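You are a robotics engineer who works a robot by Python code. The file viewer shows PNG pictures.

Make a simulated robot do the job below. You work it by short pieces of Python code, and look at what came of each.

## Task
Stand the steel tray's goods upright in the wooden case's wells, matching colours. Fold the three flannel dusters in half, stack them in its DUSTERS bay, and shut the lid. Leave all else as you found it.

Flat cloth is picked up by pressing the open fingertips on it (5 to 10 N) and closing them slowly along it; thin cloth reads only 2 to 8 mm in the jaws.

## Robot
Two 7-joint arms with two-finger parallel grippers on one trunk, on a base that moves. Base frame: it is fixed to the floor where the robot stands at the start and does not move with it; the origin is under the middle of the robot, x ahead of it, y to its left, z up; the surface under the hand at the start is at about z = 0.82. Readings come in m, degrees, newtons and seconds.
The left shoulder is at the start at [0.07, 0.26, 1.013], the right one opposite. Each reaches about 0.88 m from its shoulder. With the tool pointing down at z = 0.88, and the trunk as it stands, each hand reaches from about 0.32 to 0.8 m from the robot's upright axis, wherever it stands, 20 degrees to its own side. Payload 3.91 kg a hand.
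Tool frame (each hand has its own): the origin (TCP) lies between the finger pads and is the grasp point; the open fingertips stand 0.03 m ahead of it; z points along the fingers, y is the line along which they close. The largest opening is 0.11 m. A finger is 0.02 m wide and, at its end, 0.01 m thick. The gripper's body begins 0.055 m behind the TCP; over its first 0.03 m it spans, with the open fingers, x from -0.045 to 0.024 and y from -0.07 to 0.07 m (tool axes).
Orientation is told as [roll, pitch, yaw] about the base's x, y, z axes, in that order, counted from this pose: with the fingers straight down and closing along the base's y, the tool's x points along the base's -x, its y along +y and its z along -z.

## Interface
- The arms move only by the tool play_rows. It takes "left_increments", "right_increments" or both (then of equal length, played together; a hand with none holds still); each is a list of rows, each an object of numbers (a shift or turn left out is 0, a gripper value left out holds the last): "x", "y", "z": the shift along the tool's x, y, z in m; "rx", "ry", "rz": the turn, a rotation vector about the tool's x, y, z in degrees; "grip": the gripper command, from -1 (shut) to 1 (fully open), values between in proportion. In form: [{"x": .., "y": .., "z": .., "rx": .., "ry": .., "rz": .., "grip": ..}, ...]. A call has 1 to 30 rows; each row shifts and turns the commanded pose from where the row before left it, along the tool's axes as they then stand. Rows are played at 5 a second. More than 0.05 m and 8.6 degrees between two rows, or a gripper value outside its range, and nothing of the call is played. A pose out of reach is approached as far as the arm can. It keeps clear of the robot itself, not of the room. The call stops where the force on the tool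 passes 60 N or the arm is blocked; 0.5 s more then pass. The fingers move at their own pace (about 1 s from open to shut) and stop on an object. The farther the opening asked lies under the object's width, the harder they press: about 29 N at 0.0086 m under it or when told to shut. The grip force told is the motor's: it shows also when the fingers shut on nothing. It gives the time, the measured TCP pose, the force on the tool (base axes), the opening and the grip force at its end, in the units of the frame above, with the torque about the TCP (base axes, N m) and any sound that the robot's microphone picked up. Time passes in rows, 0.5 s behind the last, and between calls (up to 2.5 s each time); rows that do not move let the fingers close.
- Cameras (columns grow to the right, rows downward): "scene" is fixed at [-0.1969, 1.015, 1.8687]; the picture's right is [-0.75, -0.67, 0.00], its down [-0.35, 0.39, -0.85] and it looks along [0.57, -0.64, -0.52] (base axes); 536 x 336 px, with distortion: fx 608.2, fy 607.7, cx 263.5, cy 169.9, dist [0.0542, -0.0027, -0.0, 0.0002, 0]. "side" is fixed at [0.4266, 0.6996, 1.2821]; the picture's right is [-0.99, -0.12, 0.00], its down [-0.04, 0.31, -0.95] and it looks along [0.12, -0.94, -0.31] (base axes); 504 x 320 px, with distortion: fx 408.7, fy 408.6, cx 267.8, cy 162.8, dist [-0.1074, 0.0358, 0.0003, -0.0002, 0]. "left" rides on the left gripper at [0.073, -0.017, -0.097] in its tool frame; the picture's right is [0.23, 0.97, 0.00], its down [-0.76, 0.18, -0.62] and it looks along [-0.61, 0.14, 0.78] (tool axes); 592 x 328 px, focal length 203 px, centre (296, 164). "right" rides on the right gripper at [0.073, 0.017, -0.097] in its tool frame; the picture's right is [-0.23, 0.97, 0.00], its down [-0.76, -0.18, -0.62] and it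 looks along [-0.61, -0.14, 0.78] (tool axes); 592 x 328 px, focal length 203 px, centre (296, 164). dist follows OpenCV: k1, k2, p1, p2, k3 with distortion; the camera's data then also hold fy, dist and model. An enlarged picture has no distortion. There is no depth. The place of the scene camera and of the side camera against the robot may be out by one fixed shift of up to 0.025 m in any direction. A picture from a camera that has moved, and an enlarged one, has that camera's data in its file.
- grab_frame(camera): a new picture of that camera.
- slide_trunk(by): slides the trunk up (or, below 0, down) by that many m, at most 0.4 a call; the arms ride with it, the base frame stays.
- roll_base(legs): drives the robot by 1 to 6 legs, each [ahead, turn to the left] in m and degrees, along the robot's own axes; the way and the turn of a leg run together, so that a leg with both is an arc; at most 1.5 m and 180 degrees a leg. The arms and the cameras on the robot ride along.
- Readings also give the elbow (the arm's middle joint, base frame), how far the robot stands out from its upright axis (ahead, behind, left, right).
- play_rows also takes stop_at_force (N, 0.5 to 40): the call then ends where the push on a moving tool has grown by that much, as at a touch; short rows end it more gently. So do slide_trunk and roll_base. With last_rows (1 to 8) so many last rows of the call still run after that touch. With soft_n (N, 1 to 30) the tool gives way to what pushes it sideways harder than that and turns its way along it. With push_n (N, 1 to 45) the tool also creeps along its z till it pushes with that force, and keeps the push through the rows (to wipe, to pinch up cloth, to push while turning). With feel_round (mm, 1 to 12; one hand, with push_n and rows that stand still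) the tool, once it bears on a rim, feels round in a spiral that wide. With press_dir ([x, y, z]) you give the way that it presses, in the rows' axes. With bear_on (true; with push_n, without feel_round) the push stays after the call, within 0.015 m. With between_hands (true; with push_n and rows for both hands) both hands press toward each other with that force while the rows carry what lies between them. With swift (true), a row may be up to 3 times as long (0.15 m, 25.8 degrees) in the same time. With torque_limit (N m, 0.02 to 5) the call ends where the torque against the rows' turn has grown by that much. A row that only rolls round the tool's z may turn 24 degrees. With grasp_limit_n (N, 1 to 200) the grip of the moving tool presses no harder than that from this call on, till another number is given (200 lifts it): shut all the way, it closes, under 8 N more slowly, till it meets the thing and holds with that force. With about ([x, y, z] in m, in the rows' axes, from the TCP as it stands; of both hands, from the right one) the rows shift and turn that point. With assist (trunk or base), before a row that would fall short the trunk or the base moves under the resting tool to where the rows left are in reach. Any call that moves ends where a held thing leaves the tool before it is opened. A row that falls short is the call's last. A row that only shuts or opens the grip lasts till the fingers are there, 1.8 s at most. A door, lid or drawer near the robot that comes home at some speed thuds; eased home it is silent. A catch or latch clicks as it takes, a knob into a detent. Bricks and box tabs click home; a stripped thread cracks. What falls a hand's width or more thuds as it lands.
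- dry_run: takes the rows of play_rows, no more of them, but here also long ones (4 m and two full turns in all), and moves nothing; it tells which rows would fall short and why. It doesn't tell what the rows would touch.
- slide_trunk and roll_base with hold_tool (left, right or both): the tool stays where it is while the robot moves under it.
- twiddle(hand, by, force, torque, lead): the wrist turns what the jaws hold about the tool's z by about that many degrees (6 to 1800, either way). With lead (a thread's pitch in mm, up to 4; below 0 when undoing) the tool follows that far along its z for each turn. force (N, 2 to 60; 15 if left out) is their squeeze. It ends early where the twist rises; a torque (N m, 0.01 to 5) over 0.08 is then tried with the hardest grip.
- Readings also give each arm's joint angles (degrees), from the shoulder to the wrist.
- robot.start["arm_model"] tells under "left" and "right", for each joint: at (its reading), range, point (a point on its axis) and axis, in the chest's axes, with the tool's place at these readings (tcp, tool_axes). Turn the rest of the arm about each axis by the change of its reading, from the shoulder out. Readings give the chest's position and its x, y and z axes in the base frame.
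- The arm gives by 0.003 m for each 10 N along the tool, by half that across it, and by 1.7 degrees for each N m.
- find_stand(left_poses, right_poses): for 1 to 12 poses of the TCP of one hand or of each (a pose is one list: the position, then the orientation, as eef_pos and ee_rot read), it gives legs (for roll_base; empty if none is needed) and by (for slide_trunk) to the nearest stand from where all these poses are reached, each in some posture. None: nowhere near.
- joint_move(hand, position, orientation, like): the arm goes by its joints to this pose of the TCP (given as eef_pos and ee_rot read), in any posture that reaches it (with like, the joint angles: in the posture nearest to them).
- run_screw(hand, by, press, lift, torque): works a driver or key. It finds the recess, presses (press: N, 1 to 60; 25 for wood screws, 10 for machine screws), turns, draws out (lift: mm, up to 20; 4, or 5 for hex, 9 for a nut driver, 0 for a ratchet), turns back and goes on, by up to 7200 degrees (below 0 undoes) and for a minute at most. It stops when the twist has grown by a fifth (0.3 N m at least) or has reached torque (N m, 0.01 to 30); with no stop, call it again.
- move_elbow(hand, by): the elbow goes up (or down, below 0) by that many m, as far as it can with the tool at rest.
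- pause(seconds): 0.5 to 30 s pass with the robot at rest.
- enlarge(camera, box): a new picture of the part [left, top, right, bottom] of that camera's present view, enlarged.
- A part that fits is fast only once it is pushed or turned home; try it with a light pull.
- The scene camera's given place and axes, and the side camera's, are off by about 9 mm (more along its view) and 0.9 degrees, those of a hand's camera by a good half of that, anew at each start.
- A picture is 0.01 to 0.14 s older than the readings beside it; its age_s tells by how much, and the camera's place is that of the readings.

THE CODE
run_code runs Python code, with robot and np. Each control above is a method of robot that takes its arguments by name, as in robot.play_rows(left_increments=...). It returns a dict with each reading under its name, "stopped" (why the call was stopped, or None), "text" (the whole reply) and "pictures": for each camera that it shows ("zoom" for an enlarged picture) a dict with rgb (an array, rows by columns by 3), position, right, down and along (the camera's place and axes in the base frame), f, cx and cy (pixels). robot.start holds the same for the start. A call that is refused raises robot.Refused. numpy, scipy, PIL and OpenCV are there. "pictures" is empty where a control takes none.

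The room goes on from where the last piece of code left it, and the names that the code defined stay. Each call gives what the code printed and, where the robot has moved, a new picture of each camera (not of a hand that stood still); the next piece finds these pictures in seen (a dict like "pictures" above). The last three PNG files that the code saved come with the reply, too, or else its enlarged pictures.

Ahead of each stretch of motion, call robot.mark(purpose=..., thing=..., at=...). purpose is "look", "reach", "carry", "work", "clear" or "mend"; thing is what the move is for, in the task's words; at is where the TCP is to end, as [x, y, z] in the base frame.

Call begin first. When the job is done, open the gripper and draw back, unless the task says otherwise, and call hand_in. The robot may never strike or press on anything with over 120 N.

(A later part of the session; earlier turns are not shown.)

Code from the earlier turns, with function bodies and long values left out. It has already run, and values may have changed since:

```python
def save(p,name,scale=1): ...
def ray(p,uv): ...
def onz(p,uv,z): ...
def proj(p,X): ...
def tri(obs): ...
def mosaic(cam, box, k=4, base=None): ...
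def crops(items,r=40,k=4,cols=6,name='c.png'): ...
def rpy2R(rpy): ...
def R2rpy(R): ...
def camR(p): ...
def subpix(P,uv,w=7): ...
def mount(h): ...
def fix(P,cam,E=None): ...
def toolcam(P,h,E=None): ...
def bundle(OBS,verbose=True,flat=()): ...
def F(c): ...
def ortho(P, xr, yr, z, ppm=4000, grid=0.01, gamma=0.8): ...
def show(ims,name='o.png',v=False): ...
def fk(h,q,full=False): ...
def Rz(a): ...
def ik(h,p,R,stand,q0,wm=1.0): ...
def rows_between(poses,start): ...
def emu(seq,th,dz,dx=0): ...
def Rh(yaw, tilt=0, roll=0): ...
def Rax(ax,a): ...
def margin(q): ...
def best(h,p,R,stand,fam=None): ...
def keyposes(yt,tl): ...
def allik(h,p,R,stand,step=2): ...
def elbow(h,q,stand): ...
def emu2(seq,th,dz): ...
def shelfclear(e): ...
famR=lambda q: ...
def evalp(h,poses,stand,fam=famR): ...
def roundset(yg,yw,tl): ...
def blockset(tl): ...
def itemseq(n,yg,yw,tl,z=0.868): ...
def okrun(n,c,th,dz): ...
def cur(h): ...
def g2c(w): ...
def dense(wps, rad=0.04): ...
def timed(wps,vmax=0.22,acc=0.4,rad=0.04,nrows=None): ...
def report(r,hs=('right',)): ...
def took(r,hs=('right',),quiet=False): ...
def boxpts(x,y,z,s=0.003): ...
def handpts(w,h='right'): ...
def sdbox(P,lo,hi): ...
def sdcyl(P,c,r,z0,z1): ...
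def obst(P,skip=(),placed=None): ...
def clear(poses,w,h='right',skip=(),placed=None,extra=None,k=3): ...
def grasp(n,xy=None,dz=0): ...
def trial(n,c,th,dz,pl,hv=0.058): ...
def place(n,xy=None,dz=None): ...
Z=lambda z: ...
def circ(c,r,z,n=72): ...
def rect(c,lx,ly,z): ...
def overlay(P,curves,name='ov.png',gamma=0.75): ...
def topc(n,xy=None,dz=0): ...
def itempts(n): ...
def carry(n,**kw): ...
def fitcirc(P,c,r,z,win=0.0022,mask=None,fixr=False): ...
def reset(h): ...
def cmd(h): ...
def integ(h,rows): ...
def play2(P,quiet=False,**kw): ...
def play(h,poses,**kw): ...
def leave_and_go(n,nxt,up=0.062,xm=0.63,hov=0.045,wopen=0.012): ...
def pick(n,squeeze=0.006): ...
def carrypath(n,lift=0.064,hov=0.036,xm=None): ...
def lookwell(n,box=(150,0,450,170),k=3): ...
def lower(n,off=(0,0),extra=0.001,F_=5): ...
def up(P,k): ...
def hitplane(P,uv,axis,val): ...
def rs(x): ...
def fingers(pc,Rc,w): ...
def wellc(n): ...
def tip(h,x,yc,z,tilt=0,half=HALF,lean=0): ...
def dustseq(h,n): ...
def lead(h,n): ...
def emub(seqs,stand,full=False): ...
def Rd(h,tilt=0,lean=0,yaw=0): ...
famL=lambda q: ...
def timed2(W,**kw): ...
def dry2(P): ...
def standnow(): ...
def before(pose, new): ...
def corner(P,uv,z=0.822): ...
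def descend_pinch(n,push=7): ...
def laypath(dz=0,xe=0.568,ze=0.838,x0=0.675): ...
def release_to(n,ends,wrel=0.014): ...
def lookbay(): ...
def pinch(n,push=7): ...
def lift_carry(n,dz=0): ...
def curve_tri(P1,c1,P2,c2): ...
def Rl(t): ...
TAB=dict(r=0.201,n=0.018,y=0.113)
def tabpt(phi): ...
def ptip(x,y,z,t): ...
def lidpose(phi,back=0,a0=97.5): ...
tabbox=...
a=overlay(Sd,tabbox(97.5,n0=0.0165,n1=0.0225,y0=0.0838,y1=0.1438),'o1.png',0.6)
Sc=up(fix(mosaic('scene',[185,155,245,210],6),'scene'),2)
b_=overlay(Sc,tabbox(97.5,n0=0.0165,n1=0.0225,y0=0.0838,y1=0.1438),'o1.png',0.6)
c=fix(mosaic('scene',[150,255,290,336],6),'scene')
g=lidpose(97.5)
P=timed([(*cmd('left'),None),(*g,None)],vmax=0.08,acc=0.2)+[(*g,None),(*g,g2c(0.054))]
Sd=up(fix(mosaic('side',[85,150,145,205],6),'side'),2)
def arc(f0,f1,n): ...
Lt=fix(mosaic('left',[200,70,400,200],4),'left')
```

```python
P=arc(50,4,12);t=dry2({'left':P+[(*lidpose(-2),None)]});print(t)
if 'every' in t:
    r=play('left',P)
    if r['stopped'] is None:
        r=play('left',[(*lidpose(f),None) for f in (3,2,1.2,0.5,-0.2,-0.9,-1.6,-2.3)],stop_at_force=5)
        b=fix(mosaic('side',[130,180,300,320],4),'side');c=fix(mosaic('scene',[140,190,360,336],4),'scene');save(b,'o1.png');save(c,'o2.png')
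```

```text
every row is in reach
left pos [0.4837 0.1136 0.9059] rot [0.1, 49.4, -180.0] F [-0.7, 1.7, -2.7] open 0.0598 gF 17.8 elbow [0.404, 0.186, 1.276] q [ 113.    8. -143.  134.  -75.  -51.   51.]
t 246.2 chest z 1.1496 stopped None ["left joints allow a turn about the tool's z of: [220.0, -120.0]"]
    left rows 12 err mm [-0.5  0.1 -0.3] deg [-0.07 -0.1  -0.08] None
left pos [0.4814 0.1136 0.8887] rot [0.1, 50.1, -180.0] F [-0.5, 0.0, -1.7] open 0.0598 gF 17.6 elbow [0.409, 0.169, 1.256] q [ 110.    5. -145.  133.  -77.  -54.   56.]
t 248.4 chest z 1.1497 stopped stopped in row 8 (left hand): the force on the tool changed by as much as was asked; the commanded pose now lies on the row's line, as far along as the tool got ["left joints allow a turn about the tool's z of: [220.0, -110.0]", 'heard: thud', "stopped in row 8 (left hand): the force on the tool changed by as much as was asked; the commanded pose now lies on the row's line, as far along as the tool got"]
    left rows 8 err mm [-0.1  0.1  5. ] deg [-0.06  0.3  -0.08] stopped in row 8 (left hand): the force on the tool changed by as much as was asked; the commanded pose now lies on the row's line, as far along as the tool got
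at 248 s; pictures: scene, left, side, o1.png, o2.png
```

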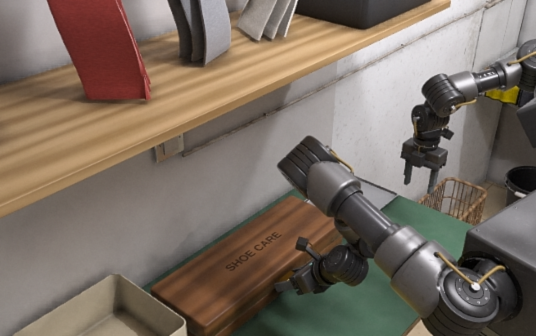

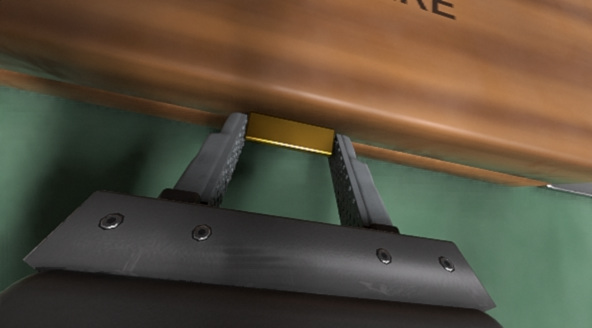

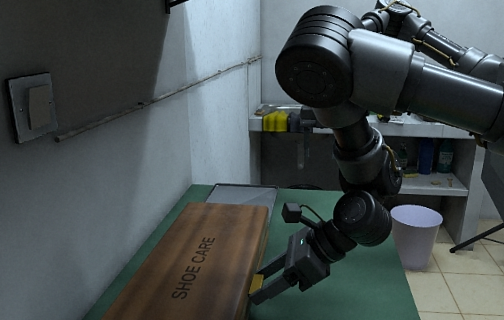

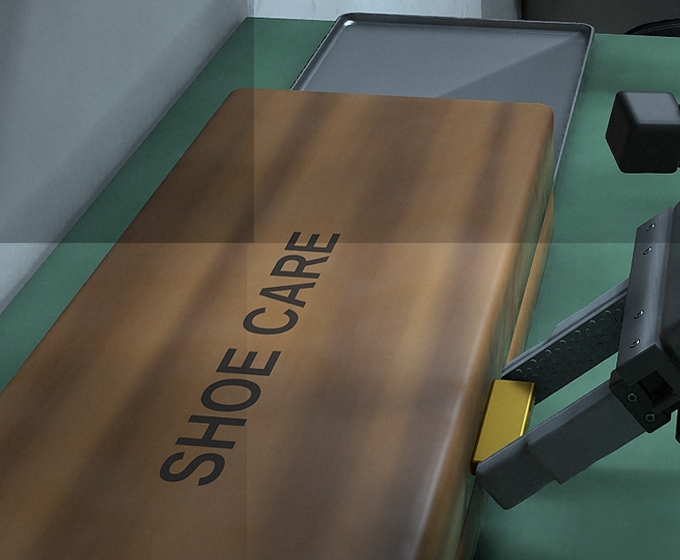

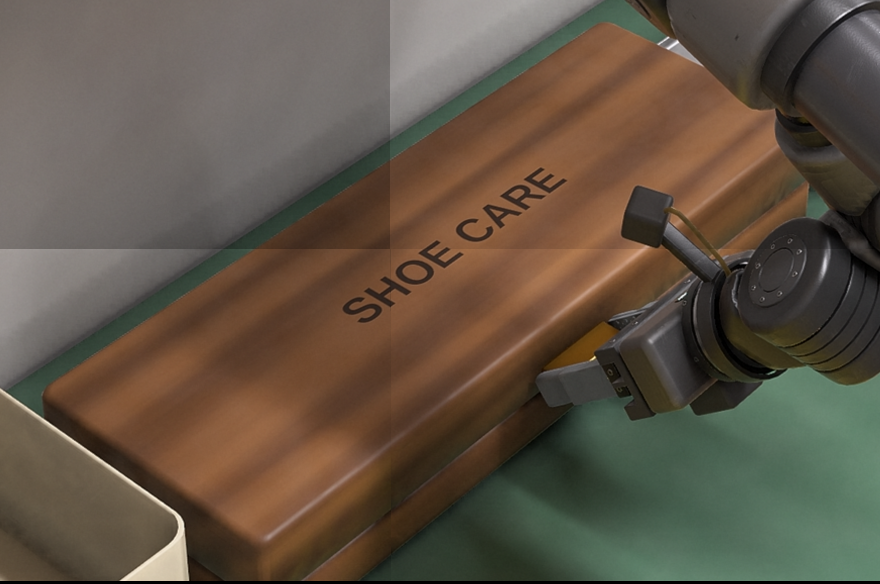

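```python
p,R=cmd('left');u=-R[:,2]
end=(np.array([0.42,0.22,1.0]),Rax('y',-25)@Rh(165))
P=[(p,R,g2c(0.075))]+timed([(p,R,None),(p+0.02*u+Z(0.008),R,None,0.01),(*end,0.11)],vmax=0.15,acc=0.3)
pr,Rr=cmd('right');PR=[(pr,Rr,1.0)]*len(P)
t=dry2({'left':P});print(t)
if 'every' in t:
    robot.mark(purpose='clear',thing="wooden case's lid",at=end[0].tolist())
    play2({'left':P,'right':PR})
    b=fix(mosaic('side',[90,170,300,320],4),'side');c=fix(mosaic('scene',[140,160,400,336],4),'scene')
    cv=[rect((0.608,0.1135),0.187,0.521,z) for z in (0.857,0.905)]
    overlay(b,[],'o1.png');overlay(c,[],'o2.png')
    Lt=fix(mosaic('left',[0,0,592,220],2),'left');overlay(Lt,[],'o3.png')
```

```text
every row is in reach
left pos [0.4196 0.2191 0.9998] rot [-6.7, 24.4, 163.7] F [0.3, -0.4, -0.5] open 0.11 gF 0.0 elbow [0.291, 0.416, 1.367] q [ 142.   42. -140.  143.  -60.  -11.   -5.]
right pos [ 0.4001 -0.3303  0.9996] rot [-0.3, 0.0, 89.9] F [-0.1, 0.1, 0.3] open 0.11 gF 0.0 elbow [0.224, -0.489, 1.324] q [ 122.   26. -119.  106.  -69.   24.   66.]
t 251.5 chest z 1.1495 stopped None ["left joints allow a turn about the tool's z of: [170.0, -170.0]", "right joints allow a turn about the tool's z of: [110.0, -240.0]"]
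    left rows 11 err mm [-0.4 -0.9 -0.2] deg [-0.25 -0.25  0.1 ] None
    right rows 11 err mm [ 0.1 -0.2 -0.3] deg [-0.01 -0.27 -0.11] None
at 252 s; pictures: scene, right, left, side, o1.png, o2.png, o3.png
```

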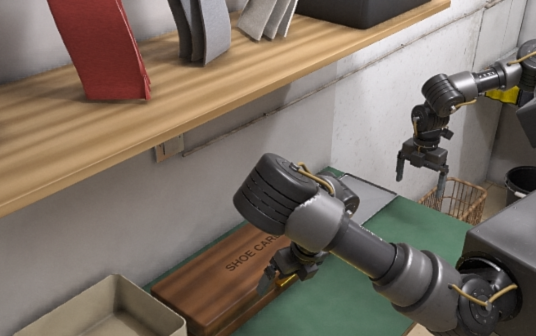

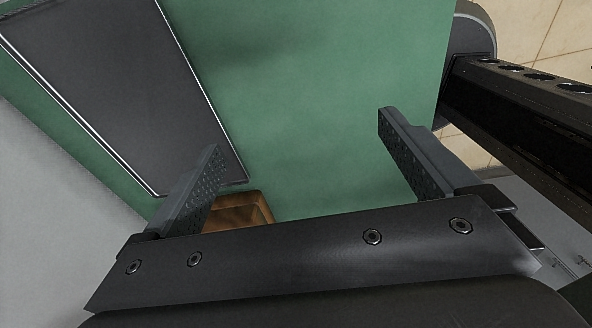

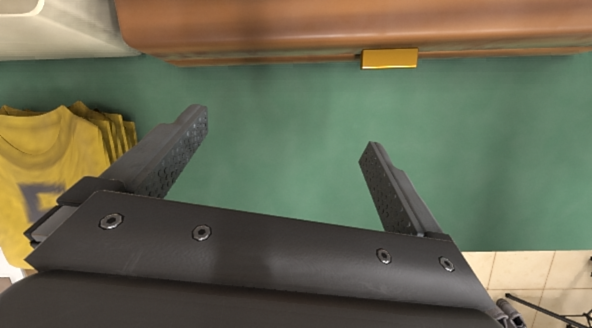

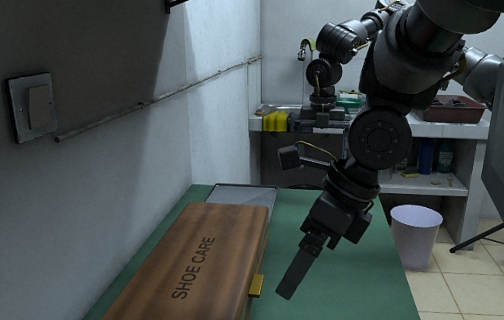

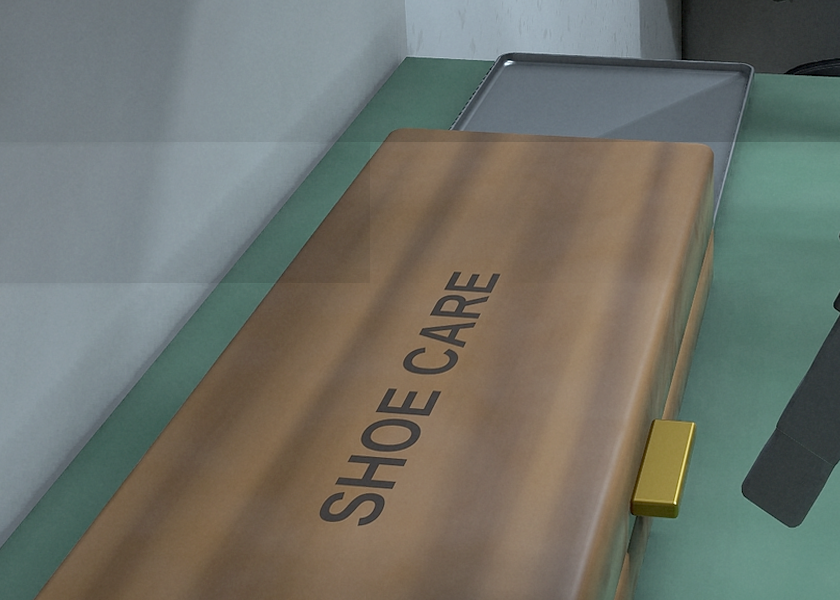

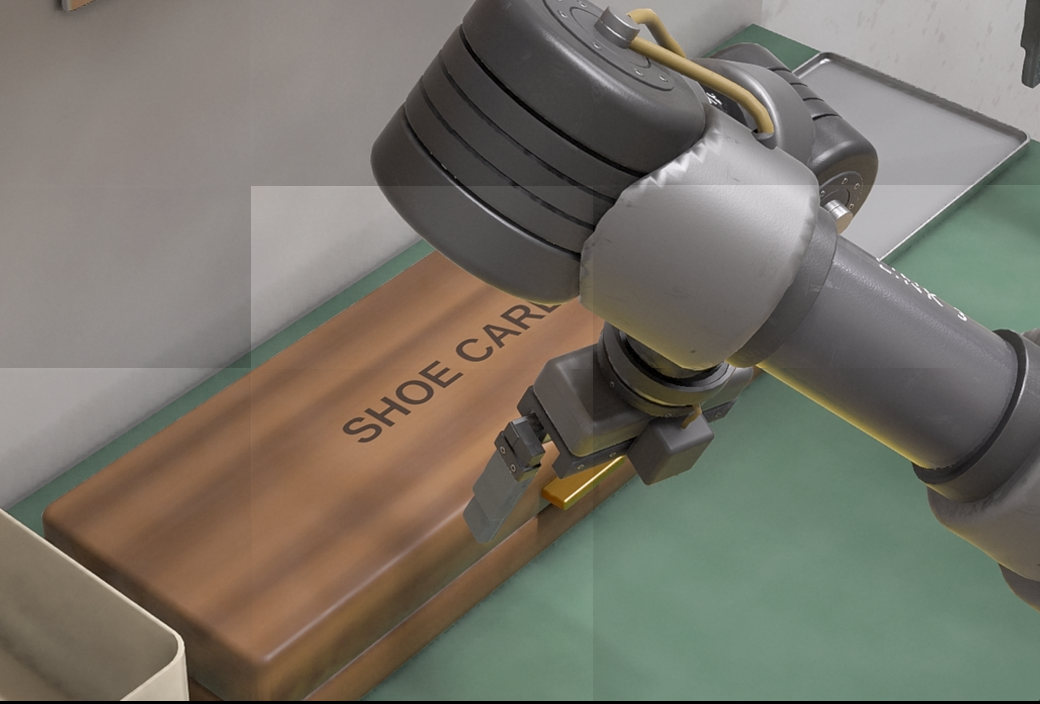

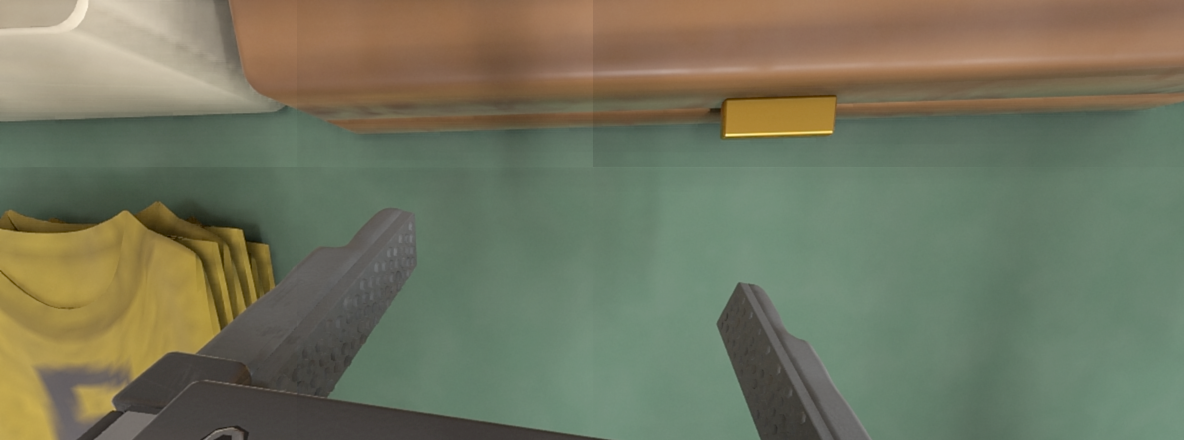

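```python
Pr=fix(mosaic('right',[190,175,290,235],6),'right');overlay(up(Pr,1.5),[],'o1.png',0.55)
Pc=fix(mosaic('scene',[175,285,265,336],6),'scene');overlay(up(Pc,1.5),[],'o2.png',0.55)
print('tab corners',tri([(b,(694,423)),(Lt,(834,134))]),tri([(b,(679,513)),(Lt,(724,138)),(c,(565,505))]))
```

```text
tab corners (array([0.4946, 0.0847, 0.8778]), array([0.0003, 0.0003])) (array([0.4942, 0.1425, 0.8747]), array([0.001 , 0.0005, 0.0006]))
at 252 s; pictures: o1.png, o2.png
```

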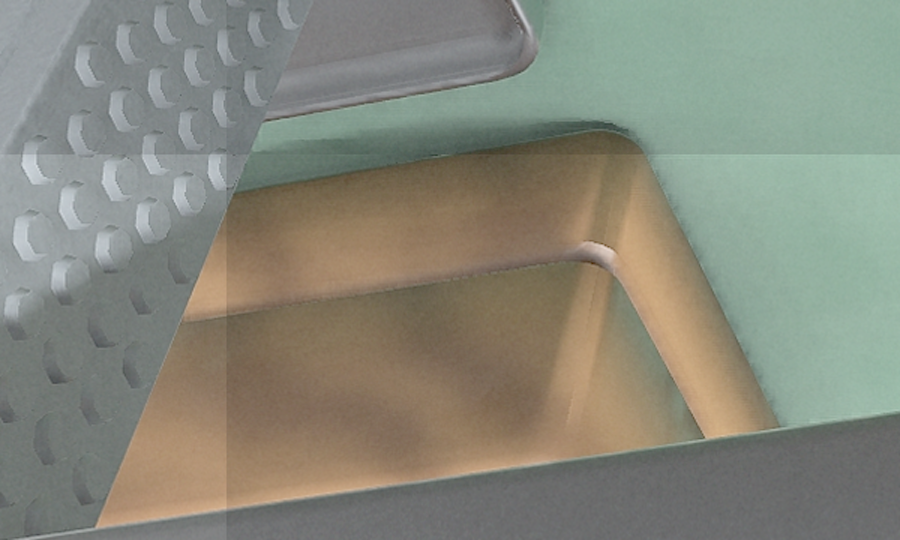

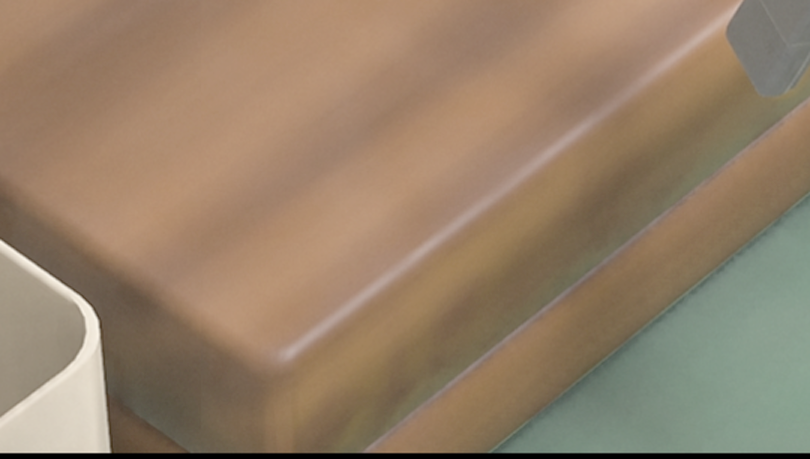

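Request:
hand_in()

```text
Handed in.
```

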